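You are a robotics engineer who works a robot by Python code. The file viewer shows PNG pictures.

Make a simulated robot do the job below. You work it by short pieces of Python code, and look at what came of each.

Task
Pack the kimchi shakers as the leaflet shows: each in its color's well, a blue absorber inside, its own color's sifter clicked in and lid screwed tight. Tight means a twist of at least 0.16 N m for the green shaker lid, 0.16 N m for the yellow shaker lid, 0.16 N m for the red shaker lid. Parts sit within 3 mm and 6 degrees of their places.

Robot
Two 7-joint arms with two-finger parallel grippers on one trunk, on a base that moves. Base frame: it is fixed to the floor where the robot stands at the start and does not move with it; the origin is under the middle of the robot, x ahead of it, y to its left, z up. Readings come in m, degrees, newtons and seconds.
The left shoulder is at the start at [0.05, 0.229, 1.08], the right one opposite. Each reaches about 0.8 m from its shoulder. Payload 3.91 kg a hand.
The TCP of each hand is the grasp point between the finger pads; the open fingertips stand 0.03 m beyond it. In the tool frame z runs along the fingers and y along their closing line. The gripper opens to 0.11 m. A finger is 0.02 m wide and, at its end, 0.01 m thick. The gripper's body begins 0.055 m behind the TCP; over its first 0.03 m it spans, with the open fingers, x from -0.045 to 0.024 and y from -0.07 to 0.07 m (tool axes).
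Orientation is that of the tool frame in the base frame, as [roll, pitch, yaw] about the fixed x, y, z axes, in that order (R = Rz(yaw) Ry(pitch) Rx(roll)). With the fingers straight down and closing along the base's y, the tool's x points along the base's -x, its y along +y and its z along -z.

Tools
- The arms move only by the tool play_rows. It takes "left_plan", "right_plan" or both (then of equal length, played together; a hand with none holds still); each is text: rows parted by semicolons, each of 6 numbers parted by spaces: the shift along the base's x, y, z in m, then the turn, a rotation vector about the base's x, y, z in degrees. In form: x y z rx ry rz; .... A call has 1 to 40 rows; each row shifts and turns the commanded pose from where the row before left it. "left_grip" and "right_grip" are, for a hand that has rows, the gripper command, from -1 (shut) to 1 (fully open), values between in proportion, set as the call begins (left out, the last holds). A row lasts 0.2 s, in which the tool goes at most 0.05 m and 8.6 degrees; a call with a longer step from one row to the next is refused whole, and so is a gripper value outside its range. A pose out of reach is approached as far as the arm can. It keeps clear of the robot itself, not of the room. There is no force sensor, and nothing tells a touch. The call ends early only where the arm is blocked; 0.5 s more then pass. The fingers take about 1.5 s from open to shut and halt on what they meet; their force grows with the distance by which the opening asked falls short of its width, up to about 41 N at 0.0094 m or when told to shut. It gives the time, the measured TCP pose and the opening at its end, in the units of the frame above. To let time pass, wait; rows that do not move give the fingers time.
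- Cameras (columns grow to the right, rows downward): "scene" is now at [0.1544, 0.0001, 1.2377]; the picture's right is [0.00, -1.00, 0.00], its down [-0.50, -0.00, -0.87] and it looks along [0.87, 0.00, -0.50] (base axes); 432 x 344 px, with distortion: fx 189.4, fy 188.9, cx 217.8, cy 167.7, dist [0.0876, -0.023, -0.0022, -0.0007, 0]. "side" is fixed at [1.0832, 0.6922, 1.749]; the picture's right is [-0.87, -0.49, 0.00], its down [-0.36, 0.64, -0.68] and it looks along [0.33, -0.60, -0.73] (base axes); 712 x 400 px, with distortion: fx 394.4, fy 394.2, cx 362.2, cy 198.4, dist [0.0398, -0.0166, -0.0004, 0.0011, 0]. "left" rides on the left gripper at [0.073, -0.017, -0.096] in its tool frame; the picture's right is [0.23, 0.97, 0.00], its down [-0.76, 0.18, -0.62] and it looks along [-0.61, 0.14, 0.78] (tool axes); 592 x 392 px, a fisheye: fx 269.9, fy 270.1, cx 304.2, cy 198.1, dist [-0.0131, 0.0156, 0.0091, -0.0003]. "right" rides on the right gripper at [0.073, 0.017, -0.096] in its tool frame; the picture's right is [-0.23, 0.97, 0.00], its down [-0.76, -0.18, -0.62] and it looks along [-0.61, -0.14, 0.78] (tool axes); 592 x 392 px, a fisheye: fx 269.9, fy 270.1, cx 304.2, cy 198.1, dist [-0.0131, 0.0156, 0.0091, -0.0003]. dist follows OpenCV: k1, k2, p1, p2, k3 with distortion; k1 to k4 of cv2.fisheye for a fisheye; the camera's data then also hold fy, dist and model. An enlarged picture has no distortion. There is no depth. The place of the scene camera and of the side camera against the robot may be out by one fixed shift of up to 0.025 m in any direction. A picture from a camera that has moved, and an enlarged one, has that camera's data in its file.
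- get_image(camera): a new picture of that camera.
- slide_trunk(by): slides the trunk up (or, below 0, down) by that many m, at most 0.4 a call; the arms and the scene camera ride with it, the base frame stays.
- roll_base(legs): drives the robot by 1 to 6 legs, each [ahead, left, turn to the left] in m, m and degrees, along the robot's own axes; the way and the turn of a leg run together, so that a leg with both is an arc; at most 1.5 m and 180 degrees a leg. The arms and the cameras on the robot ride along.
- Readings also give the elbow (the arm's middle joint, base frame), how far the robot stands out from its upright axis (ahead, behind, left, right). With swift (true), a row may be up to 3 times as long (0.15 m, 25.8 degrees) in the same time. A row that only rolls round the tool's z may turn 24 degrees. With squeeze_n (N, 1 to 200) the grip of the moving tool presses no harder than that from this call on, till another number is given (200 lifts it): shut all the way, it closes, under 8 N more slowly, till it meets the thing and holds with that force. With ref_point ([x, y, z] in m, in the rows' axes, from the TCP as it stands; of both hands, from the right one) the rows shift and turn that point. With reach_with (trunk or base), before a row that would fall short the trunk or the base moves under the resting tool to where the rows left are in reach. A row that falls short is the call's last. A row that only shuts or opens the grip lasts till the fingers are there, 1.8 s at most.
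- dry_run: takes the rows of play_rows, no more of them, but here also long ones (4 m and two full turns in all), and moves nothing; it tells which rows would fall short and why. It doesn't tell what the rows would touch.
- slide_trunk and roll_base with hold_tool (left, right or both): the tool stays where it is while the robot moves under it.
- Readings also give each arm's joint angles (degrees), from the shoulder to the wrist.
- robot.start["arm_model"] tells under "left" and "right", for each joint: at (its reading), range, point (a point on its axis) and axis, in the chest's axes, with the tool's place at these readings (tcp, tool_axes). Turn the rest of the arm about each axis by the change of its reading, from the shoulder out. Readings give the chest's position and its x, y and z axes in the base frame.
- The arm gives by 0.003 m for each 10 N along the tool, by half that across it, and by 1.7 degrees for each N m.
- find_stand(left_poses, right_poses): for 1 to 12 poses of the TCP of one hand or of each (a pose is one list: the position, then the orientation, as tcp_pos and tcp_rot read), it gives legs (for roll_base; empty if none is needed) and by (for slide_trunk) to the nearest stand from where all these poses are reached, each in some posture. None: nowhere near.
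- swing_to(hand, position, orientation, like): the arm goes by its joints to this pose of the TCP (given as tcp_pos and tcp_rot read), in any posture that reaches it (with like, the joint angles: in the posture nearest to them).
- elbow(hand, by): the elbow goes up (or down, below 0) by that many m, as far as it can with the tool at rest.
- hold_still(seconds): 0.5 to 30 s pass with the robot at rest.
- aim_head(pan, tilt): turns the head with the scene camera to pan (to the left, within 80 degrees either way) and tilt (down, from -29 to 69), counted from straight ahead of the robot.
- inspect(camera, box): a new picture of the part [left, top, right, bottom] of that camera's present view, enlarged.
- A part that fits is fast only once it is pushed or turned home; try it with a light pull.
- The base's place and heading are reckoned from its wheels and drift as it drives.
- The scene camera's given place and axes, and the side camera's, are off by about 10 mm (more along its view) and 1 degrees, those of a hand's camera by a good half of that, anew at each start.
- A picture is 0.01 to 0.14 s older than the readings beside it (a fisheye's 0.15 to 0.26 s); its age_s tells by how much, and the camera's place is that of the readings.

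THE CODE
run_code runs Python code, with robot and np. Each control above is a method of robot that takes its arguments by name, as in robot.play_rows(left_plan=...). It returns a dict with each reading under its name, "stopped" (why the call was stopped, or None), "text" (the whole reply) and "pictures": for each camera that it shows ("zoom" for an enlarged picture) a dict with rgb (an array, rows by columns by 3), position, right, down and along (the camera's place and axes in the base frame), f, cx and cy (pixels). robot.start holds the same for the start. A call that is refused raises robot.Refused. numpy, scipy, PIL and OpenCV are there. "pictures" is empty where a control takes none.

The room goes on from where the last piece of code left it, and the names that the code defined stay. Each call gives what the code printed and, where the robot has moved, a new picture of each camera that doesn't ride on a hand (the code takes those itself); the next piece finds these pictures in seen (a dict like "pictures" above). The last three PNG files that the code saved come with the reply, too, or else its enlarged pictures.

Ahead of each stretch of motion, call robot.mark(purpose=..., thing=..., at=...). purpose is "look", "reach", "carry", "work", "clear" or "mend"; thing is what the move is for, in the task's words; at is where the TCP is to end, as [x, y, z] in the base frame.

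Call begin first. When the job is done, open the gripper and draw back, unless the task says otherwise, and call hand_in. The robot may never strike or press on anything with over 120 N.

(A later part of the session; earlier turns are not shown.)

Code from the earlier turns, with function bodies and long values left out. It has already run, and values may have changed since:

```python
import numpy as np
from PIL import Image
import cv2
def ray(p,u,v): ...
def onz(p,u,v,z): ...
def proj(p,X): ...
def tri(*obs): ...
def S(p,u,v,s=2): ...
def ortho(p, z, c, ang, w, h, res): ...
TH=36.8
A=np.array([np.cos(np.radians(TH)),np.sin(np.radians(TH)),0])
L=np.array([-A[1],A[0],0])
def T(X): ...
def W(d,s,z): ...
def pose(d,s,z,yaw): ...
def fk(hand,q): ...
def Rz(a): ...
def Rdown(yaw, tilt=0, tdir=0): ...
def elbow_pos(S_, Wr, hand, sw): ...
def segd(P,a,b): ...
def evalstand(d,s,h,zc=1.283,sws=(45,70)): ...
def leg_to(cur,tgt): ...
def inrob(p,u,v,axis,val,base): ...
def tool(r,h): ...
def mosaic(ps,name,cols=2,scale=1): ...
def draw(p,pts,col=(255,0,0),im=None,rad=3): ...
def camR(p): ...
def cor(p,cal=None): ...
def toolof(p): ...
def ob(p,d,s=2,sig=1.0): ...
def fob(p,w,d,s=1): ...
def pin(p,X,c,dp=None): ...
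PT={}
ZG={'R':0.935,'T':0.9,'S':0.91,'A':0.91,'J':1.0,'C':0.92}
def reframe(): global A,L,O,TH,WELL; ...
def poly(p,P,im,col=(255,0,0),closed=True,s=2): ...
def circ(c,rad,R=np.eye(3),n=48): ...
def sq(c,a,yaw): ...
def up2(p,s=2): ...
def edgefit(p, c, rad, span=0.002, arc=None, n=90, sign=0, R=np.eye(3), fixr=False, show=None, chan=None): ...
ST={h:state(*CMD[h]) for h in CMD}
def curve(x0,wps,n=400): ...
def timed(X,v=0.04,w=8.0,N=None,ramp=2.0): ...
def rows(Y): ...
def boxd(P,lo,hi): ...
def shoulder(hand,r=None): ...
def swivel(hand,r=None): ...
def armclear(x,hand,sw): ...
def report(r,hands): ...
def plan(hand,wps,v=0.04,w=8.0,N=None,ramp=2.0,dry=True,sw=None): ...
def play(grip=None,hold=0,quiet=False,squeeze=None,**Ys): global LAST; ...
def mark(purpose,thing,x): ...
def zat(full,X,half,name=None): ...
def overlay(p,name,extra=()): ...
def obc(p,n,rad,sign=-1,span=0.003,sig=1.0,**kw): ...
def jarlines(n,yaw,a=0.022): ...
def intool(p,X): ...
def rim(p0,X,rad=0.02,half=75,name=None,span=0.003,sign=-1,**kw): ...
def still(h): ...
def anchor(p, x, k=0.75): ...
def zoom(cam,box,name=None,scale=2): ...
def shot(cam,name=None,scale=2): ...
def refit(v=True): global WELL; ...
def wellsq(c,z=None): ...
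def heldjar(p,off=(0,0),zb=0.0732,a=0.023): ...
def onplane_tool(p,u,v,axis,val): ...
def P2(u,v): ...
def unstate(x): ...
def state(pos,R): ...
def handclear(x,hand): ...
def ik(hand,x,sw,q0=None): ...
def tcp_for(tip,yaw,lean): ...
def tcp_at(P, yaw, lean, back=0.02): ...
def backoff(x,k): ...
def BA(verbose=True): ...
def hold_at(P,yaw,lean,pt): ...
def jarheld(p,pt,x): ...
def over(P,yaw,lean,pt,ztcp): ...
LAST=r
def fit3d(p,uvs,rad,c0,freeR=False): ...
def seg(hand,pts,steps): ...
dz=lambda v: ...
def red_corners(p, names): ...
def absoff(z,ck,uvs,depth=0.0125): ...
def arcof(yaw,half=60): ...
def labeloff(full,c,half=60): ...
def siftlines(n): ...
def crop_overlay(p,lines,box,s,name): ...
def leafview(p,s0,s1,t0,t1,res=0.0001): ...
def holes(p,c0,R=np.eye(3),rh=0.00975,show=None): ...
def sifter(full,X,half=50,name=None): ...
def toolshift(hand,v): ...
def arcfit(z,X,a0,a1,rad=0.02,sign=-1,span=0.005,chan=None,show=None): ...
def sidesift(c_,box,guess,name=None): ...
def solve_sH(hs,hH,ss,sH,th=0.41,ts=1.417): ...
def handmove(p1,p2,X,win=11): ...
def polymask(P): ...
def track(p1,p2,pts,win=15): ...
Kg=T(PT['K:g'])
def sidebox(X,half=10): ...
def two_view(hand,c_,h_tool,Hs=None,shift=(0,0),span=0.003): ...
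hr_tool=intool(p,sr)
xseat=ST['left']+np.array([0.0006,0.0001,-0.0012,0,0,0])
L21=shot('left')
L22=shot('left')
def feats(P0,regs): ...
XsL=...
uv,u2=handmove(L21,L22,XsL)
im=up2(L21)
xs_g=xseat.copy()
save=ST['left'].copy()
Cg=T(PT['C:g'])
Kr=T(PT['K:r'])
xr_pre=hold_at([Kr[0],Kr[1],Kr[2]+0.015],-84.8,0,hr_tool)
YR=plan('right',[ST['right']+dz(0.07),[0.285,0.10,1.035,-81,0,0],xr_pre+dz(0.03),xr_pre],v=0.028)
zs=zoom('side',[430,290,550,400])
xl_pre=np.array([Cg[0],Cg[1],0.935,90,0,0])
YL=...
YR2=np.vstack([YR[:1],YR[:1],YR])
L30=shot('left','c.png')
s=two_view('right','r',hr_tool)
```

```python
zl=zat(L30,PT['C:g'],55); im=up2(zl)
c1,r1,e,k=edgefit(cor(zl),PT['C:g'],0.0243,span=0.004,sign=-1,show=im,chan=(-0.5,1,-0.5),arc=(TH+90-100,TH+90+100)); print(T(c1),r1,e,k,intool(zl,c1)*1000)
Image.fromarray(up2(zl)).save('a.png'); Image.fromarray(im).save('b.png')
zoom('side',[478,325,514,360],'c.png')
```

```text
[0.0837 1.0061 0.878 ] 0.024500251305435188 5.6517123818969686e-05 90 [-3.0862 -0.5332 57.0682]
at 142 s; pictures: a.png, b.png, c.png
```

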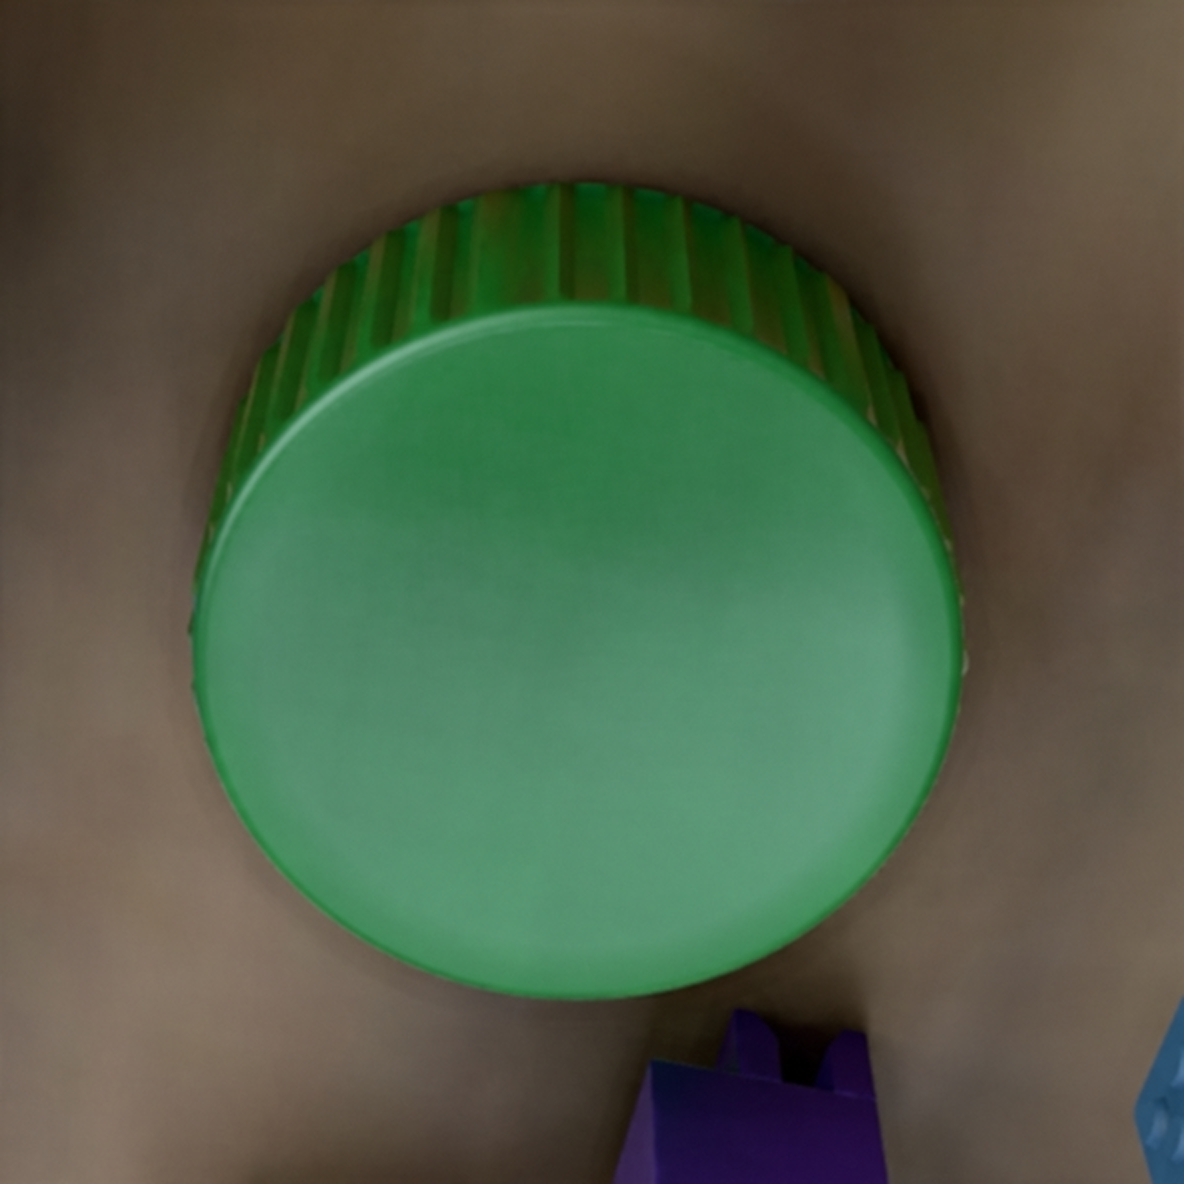

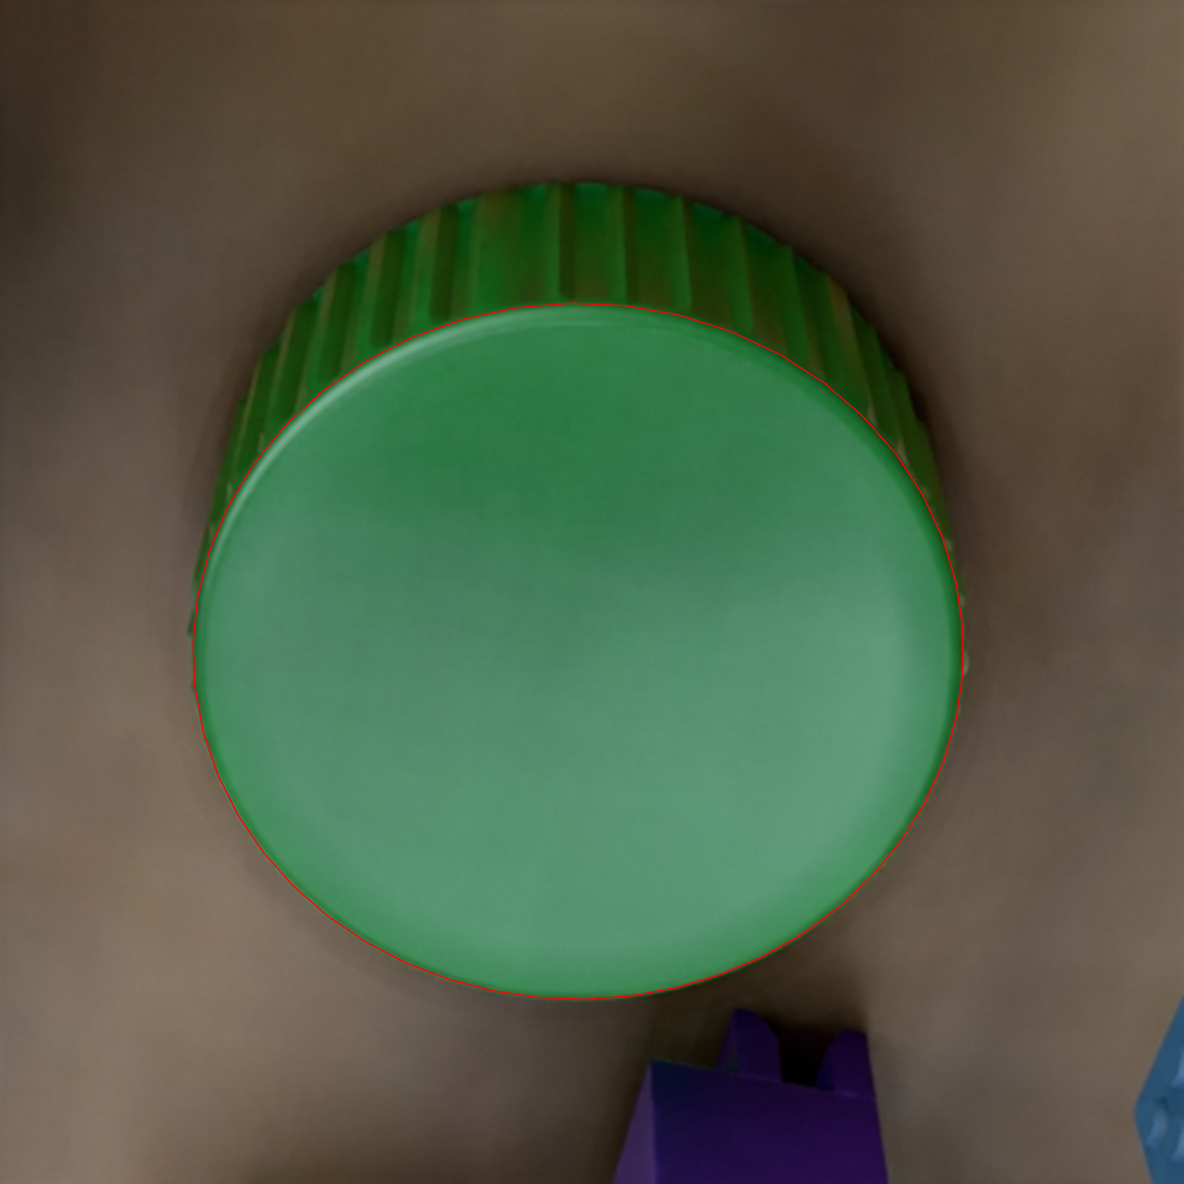

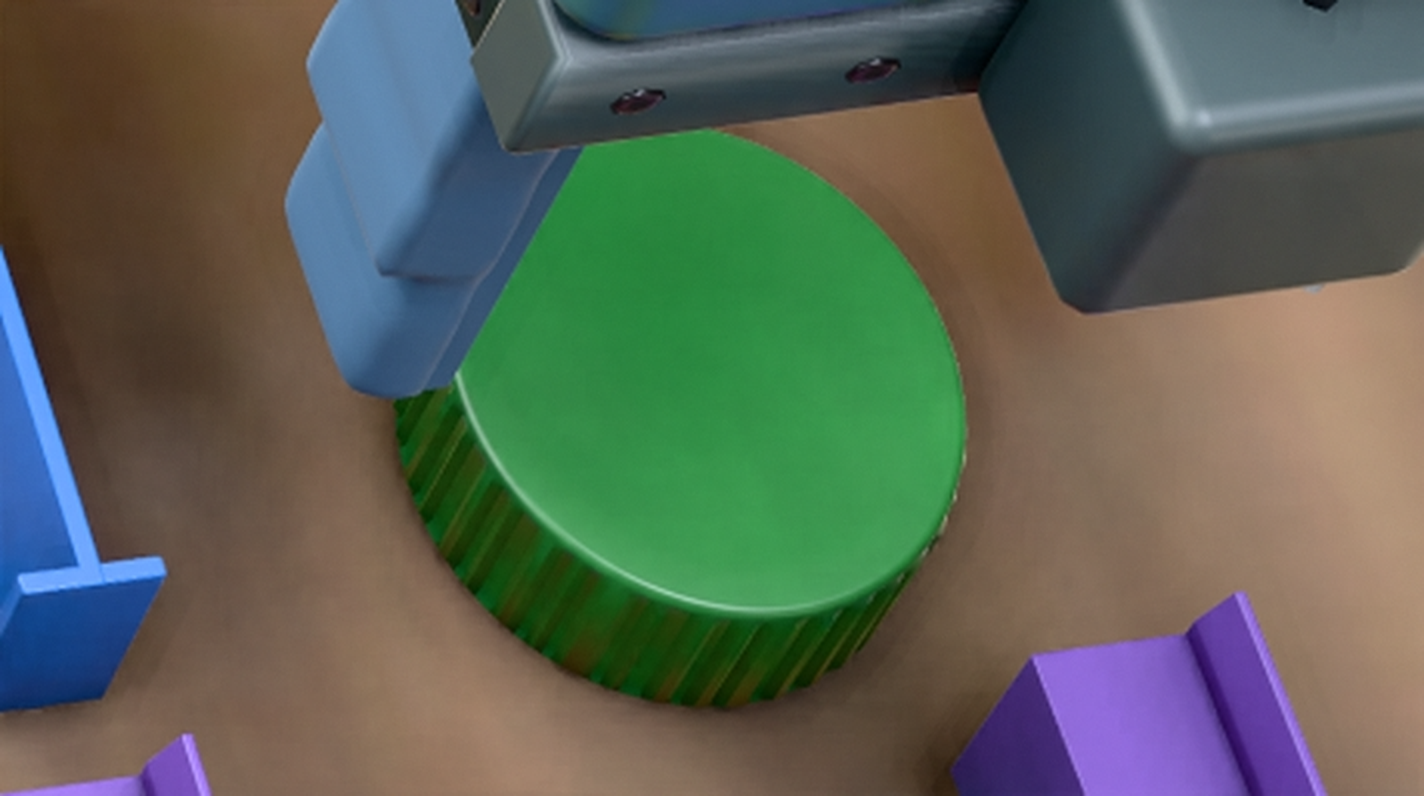

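```python
lid1=(cor(zl)['position'],c1,r1,toolof(zl))
xl=toolshift('left',[-0.0031,-0.0009,0.0416]); xr=ST['right']+np.array([-s[0],-s[1]*0.85,-(s[2]-0.012),0,0,0])
mark('carry','red sifter (left hand reaches for the green lid)',xr)
play(left=seg('left',[xl+dz(0.026),xl+dz(0.004),xl],[1,2,1]),right=seg('right',[xr],[3]),hold=3)
s=two_view('right','r',hr_tool)
L31=shot('left'); zl=zat(L31,c1,70); im=up2(zl)
c2,r2,e,k=edgefit(cor(zl),c1,0.0245,span=0.004,sign=-1,show=im,chan=(-0.5,1,-0.5),arc=(TH+90-100,TH+90+100)); print(T(c2),r2,e,k,intool(zl,c2)*1000); Image.fromarray(im).save('c.png')
```

```text
left t 143.2 at [ 0.0845  1.0048  0.8948 90.0609 -0.1     0.2   ] err [ 0.5 -1.   1.4] [ 0.06 -0.1   0.2 ] w 0.0685 
   q [95.1, 130.6, -127.4, 82.4, 91.3, -56.2, 62.7] swivel 66 elbow [-0.128  0.872  1.25 ] axis-leaflet 0.297 chest z 1.2794 stopped: None
right t 143.2 at [  0.373    0.1401   1.0052 -84.5391   0.2     -0.1   ] err [-0.2  0.3  1.1] [ 0.26  0.2  -0.1 ] w 0.0372 
   q [87.0, 3.2, -104.3, 46.9, -82.4, 77.3, -72.4] swivel 78 elbow [0.098 0.045 1.257] axis-leaflet 0.158 chest z 1.2794 stopped: None
hand [-0.68  0.12 12.6 ] e 0.00000 side [-0.8   1.74 12.6 ] e 0.00011 -> d,s,H [-0.83 -0.46 11.2 ] res [-0.07  0.    0.07 -0.  ] heading 30.1 30.5 in tool [ 0.1 -0.2 26.9]
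[0.0832 1.0054 0.878 ] 0.024403957805732516 5.32454066863447e-05 90 [ 0.593   0.2683 15.3146]
at 143 s; pictures: scene, side, a.png, b.png, c.png
```

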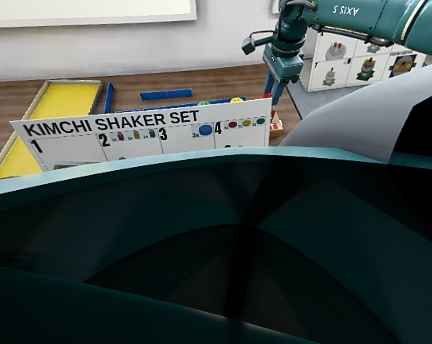

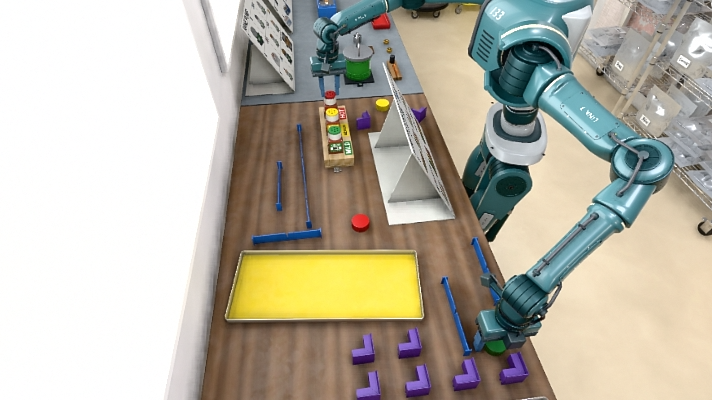

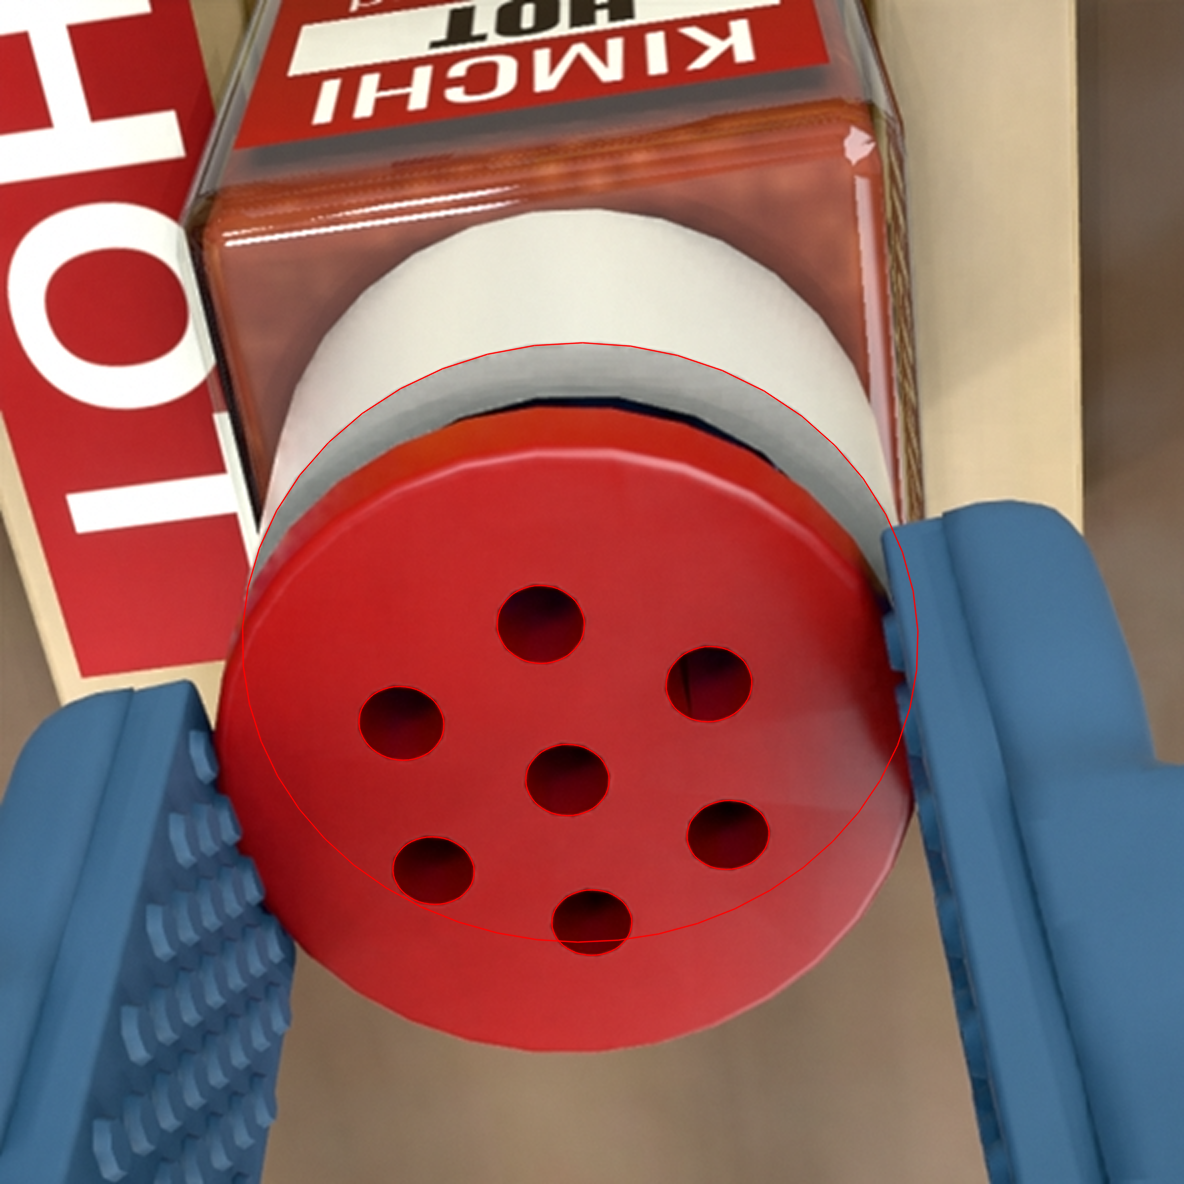

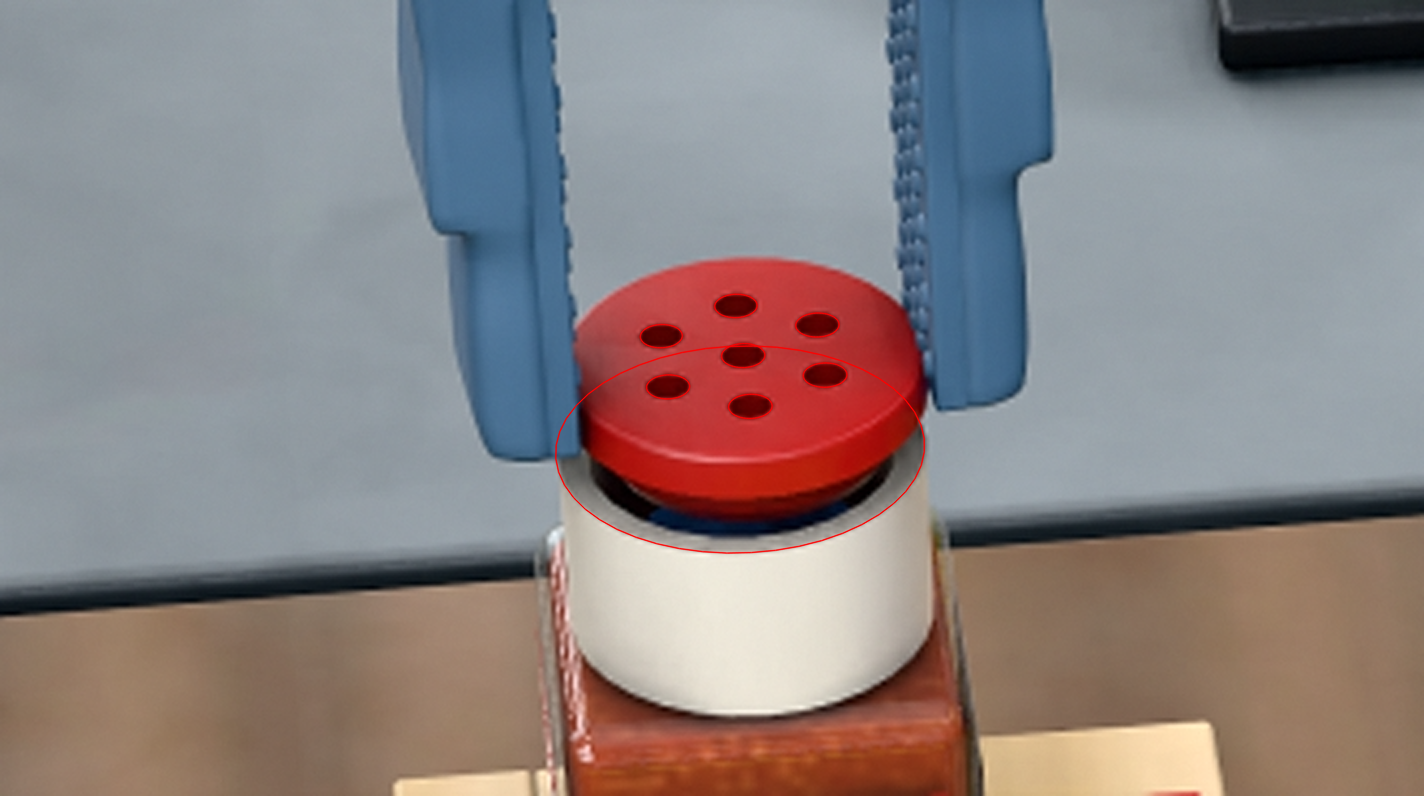

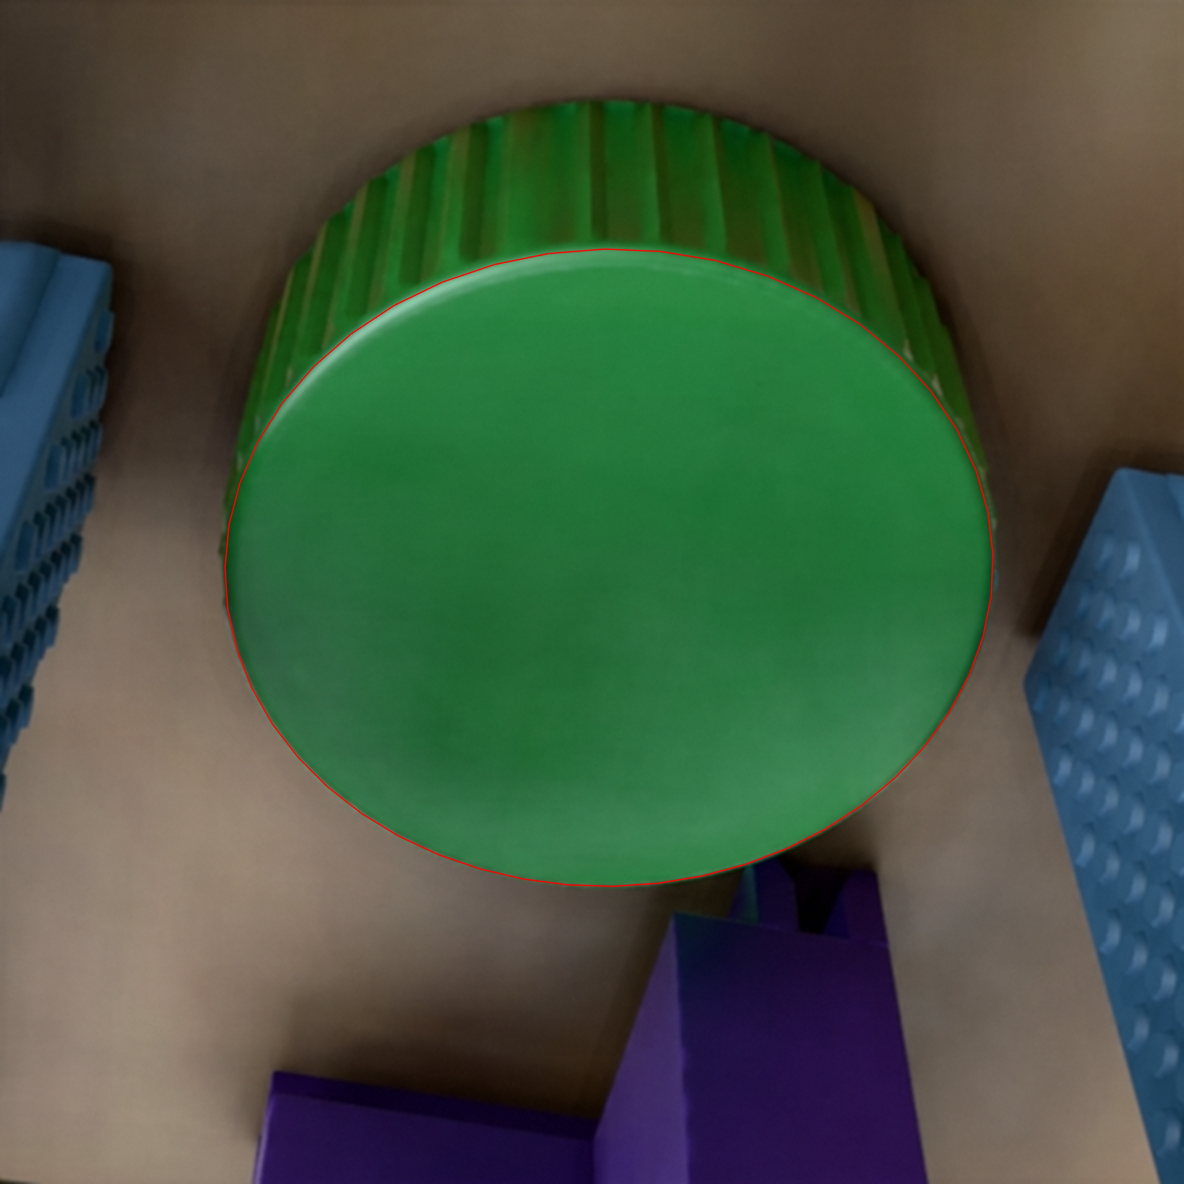

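```python
x0=ST['right']+np.array([-s[0]*0.8,-s[1]*0.8,0,0,0,0]); xseat=x0+dz(-(s[2]-0.005)); xs_r=xseat.copy()
mark('work','red sifter: press home',xseat)
play(right=seg('right',[x0+dz(-0.001),xseat,xseat+dz(-0.0115)],[1,3,4]),hold=2)
R30=shot('right'); sg,hd,p=sifter(R30,PT['K:r']+[0,0,0.005-0.008],half=60,name='a.png')
boxr=sidebox(PT['K:r']+[0,0,0.004]); sidesift('r',boxr,PT['K:r']+[0,0,0.005],'b.png')
```

```text
right t 145.3 at [  0.3734   0.1399   0.9974 -84.6391   0.1     -0.3   ] err [-0.5 -0.3 11. ] [ 0.16  0.1  -0.3 ] w 0.0372 
   q [85.9, 2.3, -104.3, 44.9, -82.6, 76.8, -73.4] swivel 78 elbow [0.095 0.045 1.252] axis-leaflet 0.154 chest z 1.2787 stopped: None
sifter top [0.3735 0.1402 0.9623] heading 30.1 spread 0.01 in tool [ 0.1 -0.3 26.9]
side: rim [0.   0.18 0.  ] e 0.00010 sifter-rim [-0.16 -0.02  5.  ] hd 30.4
at 145 s; pictures: scene, side, a.png, b.png
```

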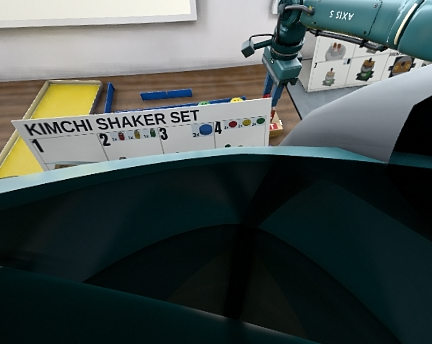

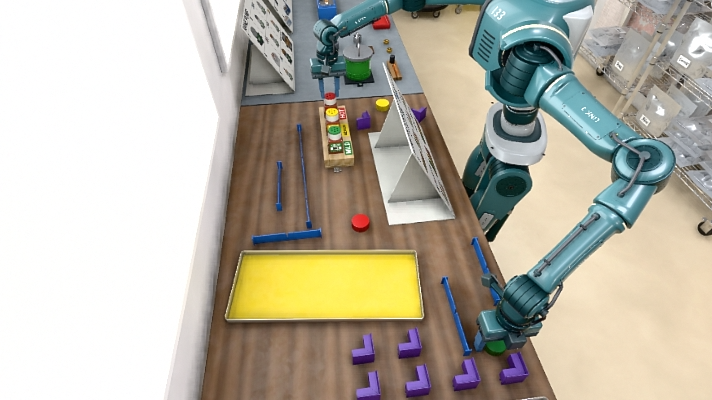

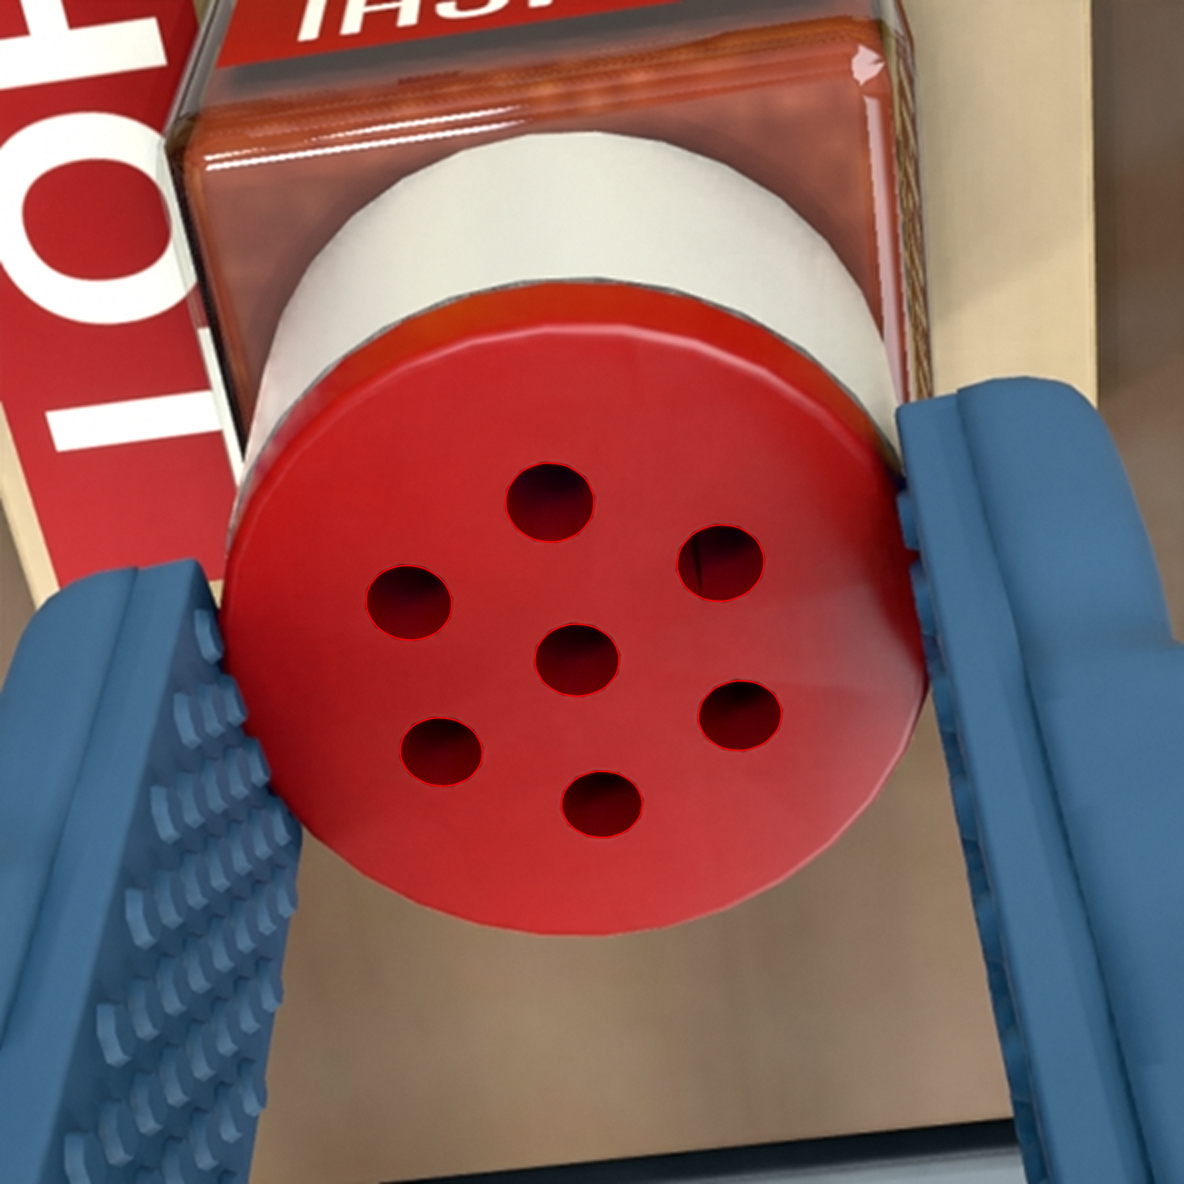

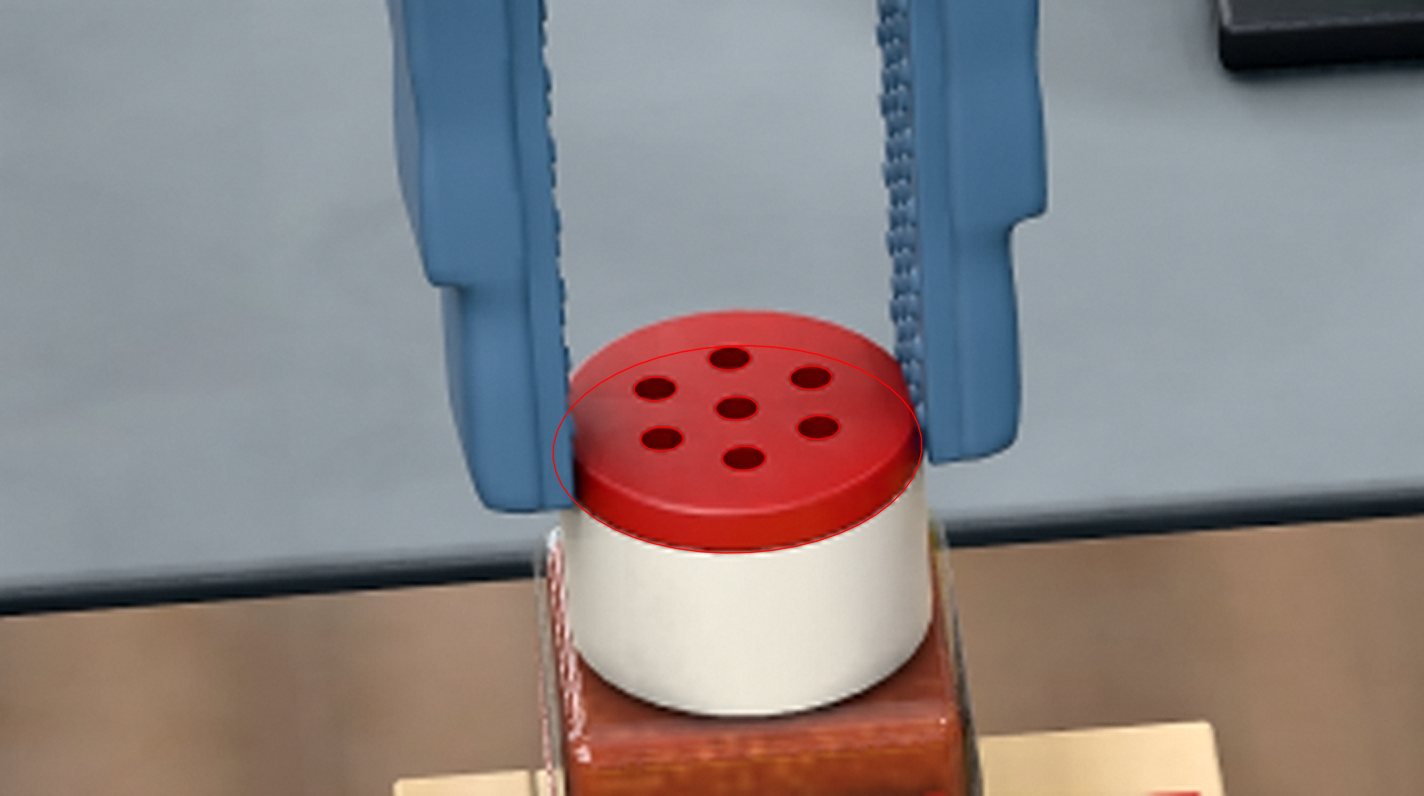

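```python
mark('work','red sifter: light pull',xseat+dz(0.0028))
play(right=seg('right',[xseat+dz(-0.001),xseat+dz(0.0028)],[3,2]),hold=3)
R31=shot('right','a.png'); zoom('side',boxr,'b.png')
print('jar label relative to hand',np.round(track(R30,R31,[(300,98),(285,103),(315,95)])-np.array([(300,98),(285,103),(315,95)]),2).tolist())
XsR=feats(R30,[([(212,0),(232,0),(262,130),(236,150)],ZG['R']),([(262,0),(300,0),(290,8),(262,8)],0.97),([(130,0),(230,0),(230,130),(130,130)],0.88),([(60,0),(130,0),(130,150),(60,150)],0.88)])
uv,u2=handmove(R30,R31,XsR)
```

```text
right t 147.0 at [  0.3732   0.1401   1.0024 -84.6391   0.2     -0.2   ] err [-0.7 -0.1  1.7] [ 0.16  0.2  -0.2 ] w 0.0372 
   q [86.6, 2.8, -104.3, 46.3, -82.6, 77.1, -72.6] swivel 78 elbow [0.096 0.047 1.255] axis-leaflet 0.156 chest z 1.2784 stopped: None
jar label relative to hand [[0.14, 0.01], [0.12, 0.02], [0.18, -0.01]]
hand moved d,s,z [-0.41  0.09  3.39] rot [0.12 0.07 0.04] res 0.111
at 147 s; pictures: scene, side, a.png, b.png
```

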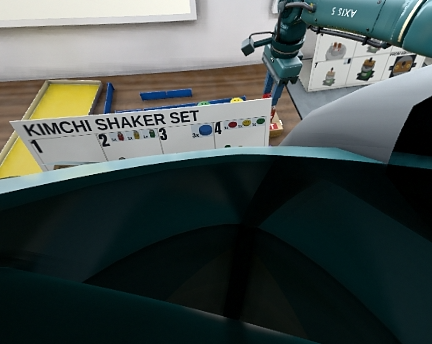

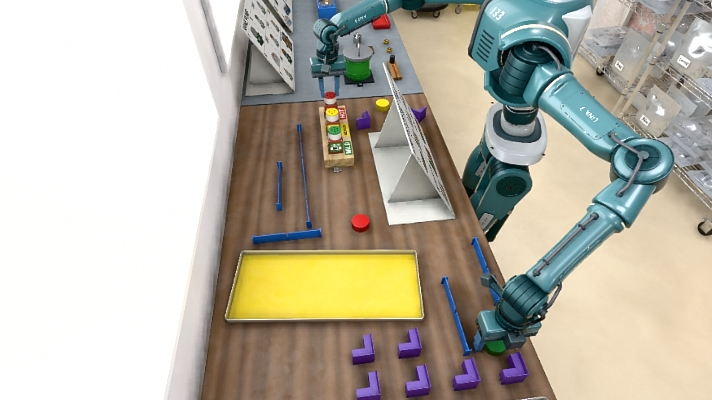

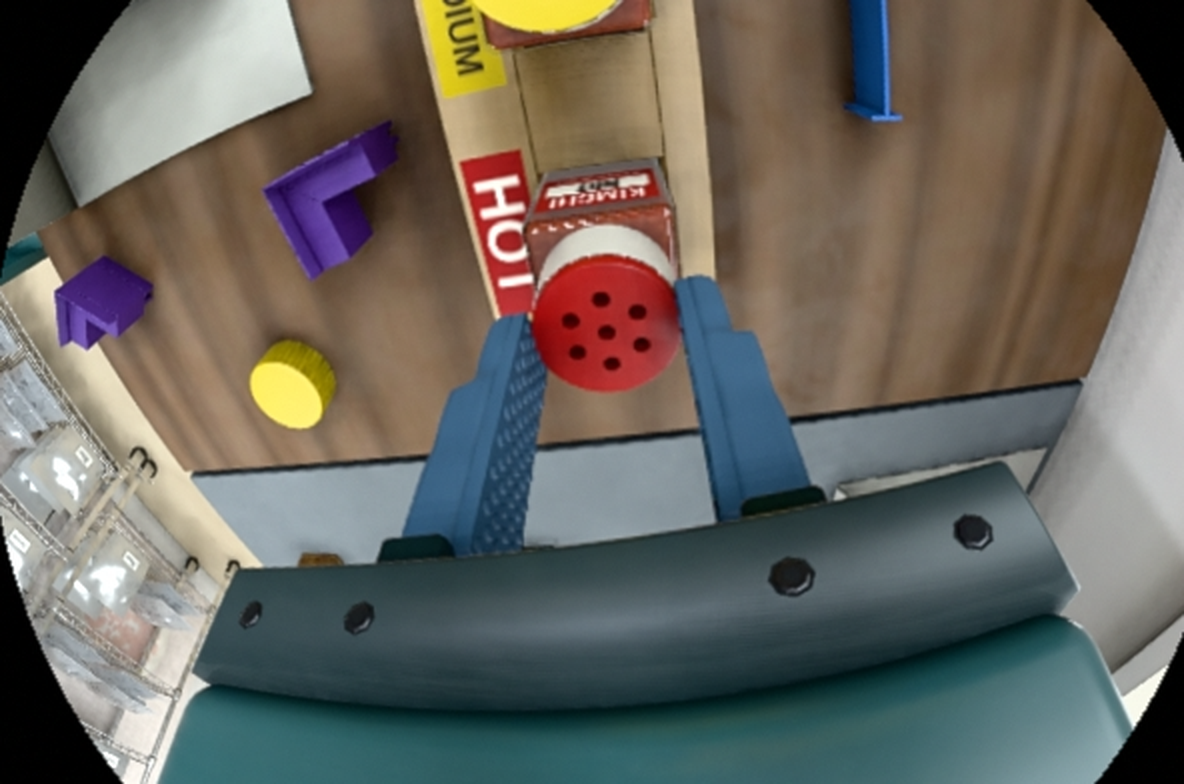

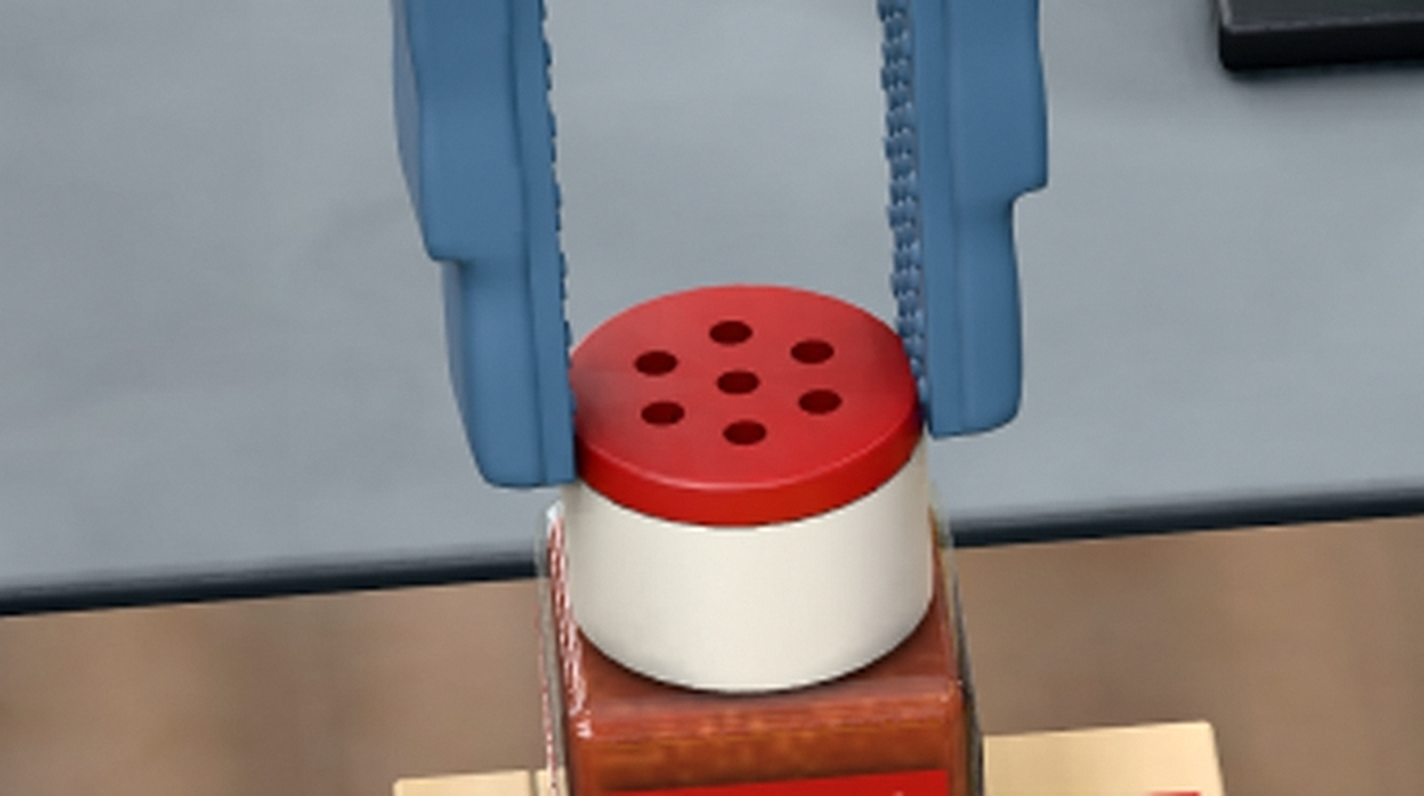

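```python
z=zat(R31,PT['K:r'],60); im=up2(z); cc=jarheld(R31,hr_tool,None); cen,rh,hd,rad=holes(z,cc,show=im); o=cor(z)['position']; top=o+(cen-o)*0.00975/rh
for h in (0.021,0.022,0.023,0.024,0.025):
    X=top-[0,0,0.005+h]; a=np.degrees(np.arctan2((o-X)@L,(o-X)@A)); cb,e,k=arcfit(z,X,a-55,a+55,span=0.002,sign=-1,show=im if h==0.023 else None); print(h,np.round((T(cb)-T(X))*1000,2),e)
Image.fromarray(im).save('a.png')
save=ST['right'].copy(); ST['right']=xs_r+dz(-0.0008)
Cy=T(PT['C:y']); xr_pre=np.array([Cy[0],Cy[1],0.935,-20,0,0])
YR=plan('right',[ST['right']+dz(0.035),[0.32,0.10,1.04,-70,0,0],[0.2,0.07,1.02,-32,0,0],xr_pre+dz(0.04),xr_pre],v=0.03)
ST['right']=save
hc_tool=np.array([0.0006,0.0003,0.0153]); xl_pre=hold_at([Kg[0],Kg[1],Kg[2]+0.005+0.005+0.0205],90,0,hc_tool)
YL=plan('left',[ST['left']+dz(0.10),[0.25,0.92,1.05,90,0,0],[0.39,0.72,1.07,90,0,0],[0.385,0.40,1.06,90,0,0],xl_pre+dz(0.025),xl_pre],v=0.045)
print(np.round(YR,3)); print(np.round(YL,3)); print(ik('left',xl_pre,90))
```

```text
0.021 [-0.09 -0.32  0.  ] 3.917226372508048e-05
0.022 [-0.14 -0.67  0.  ] 2.6979059430328606e-05
0.023 [-0.18 -1.01  0.  ] 3.661238246900622e-05
0.024 [-0.25 -1.36  0.  ] 4.299346946314009e-05
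0.025 [-0.29 -1.71  0.  ] 4.994766893887982e-05
plan right 13 rows; hand-leaflet 0.034 arm axis-leaflet 0.151 every row is in reach
plan left 23 rows; hand-leaflet 0.090 arm axis-leaflet 0.170 every row is in reach
[[  0.374   0.14    0.997 -84.8     0.      0.   ]
 [  0.374   0.14    1.004 -84.709   0.      0.   ]
 [  0.367   0.135   1.025 -82.892   0.      0.   ]
 [  0.346   0.119   1.036 -77.079   0.      0.   ]
 [  0.32    0.105   1.037 -69.647   0.      0.   ]
 [  0.294   0.095   1.035 -61.775   0.      0.   ]
 [  0.269   0.087   1.031 -53.902   0.      0.   ]
 [  0.244   0.081   1.027 -46.029   0.      0.   ]
 [  0.22    0.076   1.02  -38.157   0.      0.   ]
 [  0.198   0.072   1.009 -30.284   0.      0.   ]
 [  0.183   0.072   0.985 -23.417   0.      0.   ]
 [  0.177   0.072   0.958 -20.553   0.      0.   ]
 [  0.176   0.072   0.941 -20.031   0.      0.   ]
 [  0.176   0.072   0.935 -20.      0.      0.   ]]
[[ 0.084  1.006  0.893 90.     0.     0.   ]
 [ 0.084  1.006  0.904 90.     0.     0.   ]
 [ 0.089  1.003  0.937 90.     0.     0.   ]
 [ 0.105  0.995  0.976 90.     0.     0.   ]
 [ 0.134  0.98   1.005 90.     0.     0.   ]
 [ 0.17   0.961  1.023 90.     0.     0.   ]
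 [ 0.206  0.939  1.034 90.     0.     0.   ]
 [ 0.239  0.913  1.044 90.     0.     0.   ]
 [ 0.27   0.882  1.051 90.     0.     0.   ]
 [ 0.298  0.849  1.057 90.     0.     0.   ]
 [ 0.324  0.814  1.061 90.     0.     0.   ]
 [ 0.346  0.776  1.064 90.     0.     0.   ]
 [ 0.363  0.735  1.065 90.     0.     0.   ]
 [ 0.375  0.693  1.066 90.     0.     0.   ]
 [ 0.383  0.65   1.067 90.     0.     0.   ]
 [ 0.387  0.606  1.066 90.     0.     0.   ]
 [ 0.388  0.562  1.065 90.     0.     0.   ]
 [ 0.387  0.519  1.063 90.     0.     0.   ]
 [ 0.386  0.475  1.061 90.     0.     0.   ]
 [ 0.384  0.431  1.058 90.     0.     0.   ]
 [ 0.382  0.388  1.053 90.     0.     0.   ]
 [ 0.378  0.348  1.039 90.     0.     0.   ]
 [ 0.375  0.334  1.019 90.     0.     0.   ]
 [ 0.375  0.333  1.011 90.     0.     0.   ]]
[ 82.  30. -92.  82.  84. -83. 163.]
at 147 s; pictures: scene, side, a.png
```

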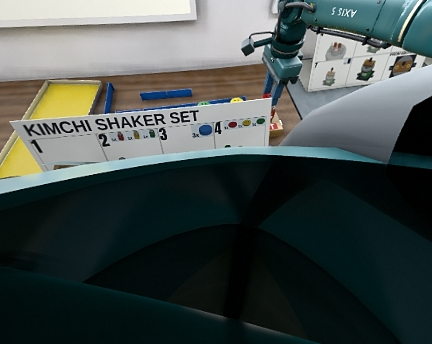

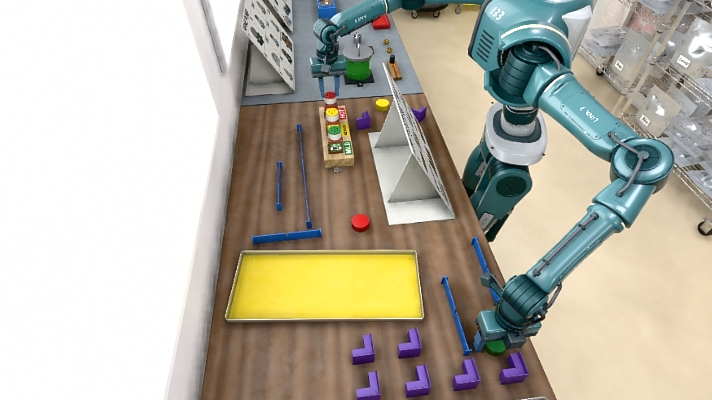

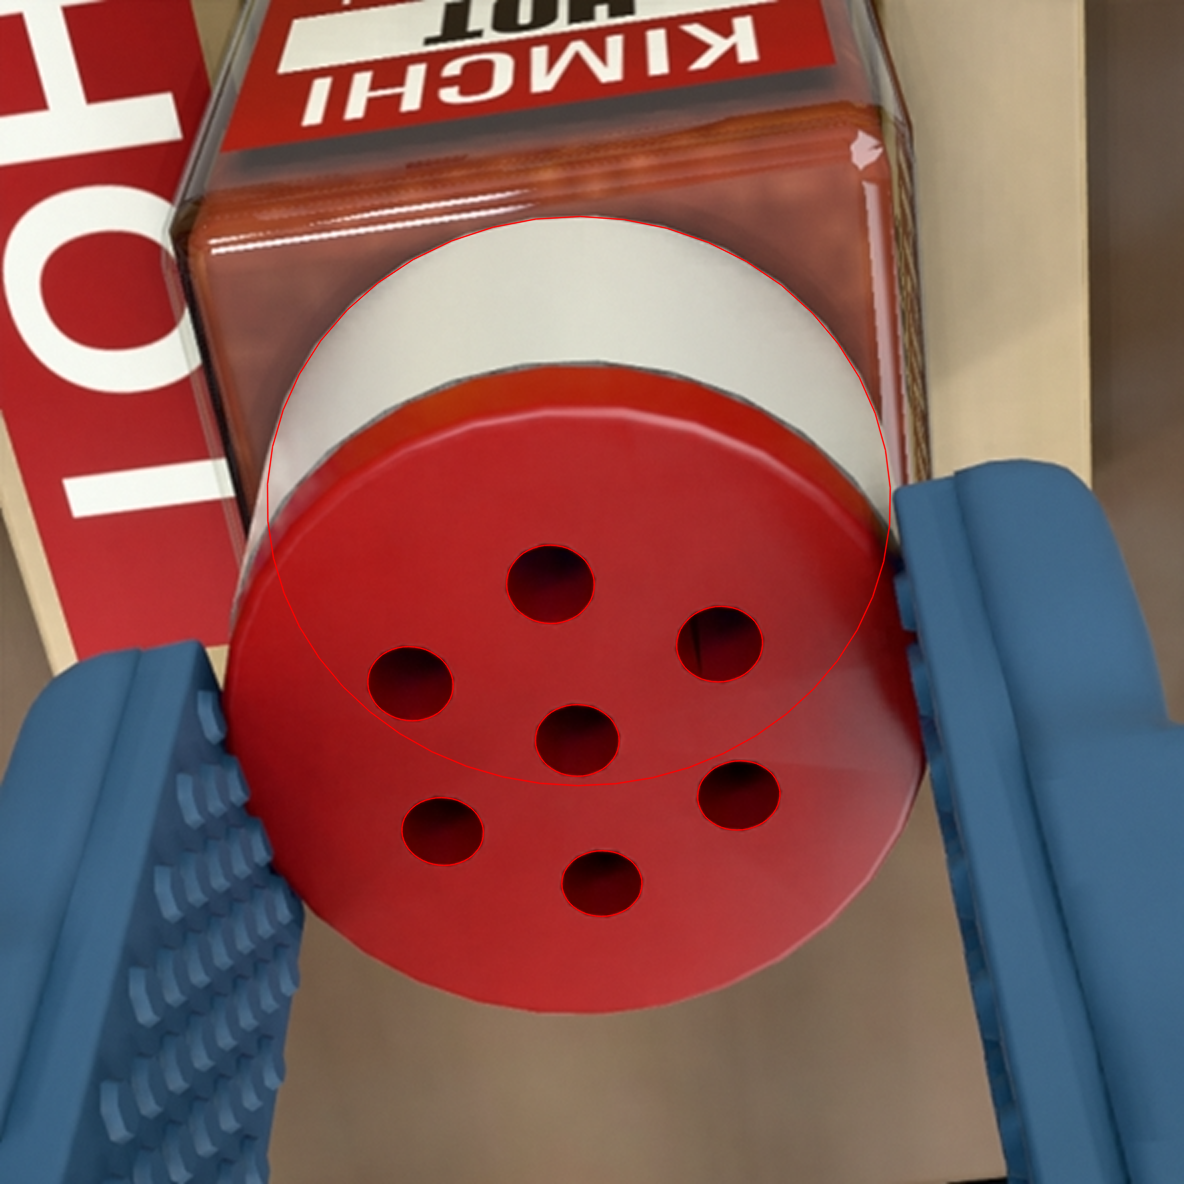

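```python
mark('clear','red sifter',xs_r)
play(right=seg('right',[xs_r+dz(-0.0008)],[2]),quiet=True)
play(right=still('right'),grip=0.068,quiet=True); print(LAST['right_gripper_width'])
mark('reach','green shaker lid',ST['left'])
play(left=still('left'),grip=0,squeeze=12,hold=1)
def lidfit(hand,X,chan,half=70,name=None,rad=0.0244,span=0.003,full=None):
    F=full or shot(hand); zl=zat(F,X,half); im=up2(zl); o=cor(zl)['position']; a=np.degrees(np.arctan2((X-o)[1],(X-o)[0]))
    c1,r1,e,k=edgefit(cor(zl),X,rad,span=span,sign=-1,show=im,chan=chan,arc=(a-100,a+100))
    if name: Image.fromarray(im).save(name)
    c=o+(c1-o)*rad/r1; print('lid at',T(c1),'r %.5f e %.5f'%(r1,e),'in tool',np.round(intool(zl,c1)*1000,2),'by size',np.round(intool(zl,c)*1000,2)); return c1,r1,zl
CH={'g':(-0.5,1,-0.5),'y':(0.5,0.5,-1),'r':(1,-0.5,-0.5)}
c2,r2,zl=lidfit('left',c2,CH['g'],name='a.png'); ZL0=zl
```

```text
0.0686
left t 150.4 at [ 0.0842  1.0068  0.8948 90.0609 -0.1     0.2   ] err [0.3 1.  1.4] [ 0.06 -0.1   0.2 ] w 0.0483 
   q [95.1, 130.6, -127.4, 82.3, 91.4, -56.3, 62.7] swivel 66 elbow [-0.128  0.872  1.25 ] axis-leaflet 0.296 chest z 1.2784 stopped: None
lid at [0.0832 1.0053 0.878 ] r 0.02433 e 0.00004 in tool [ 0.74  0.34 15.26] by size [ 0.52  0.4  15.59]
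at 150 s; pictures: scene, side, a.png
```

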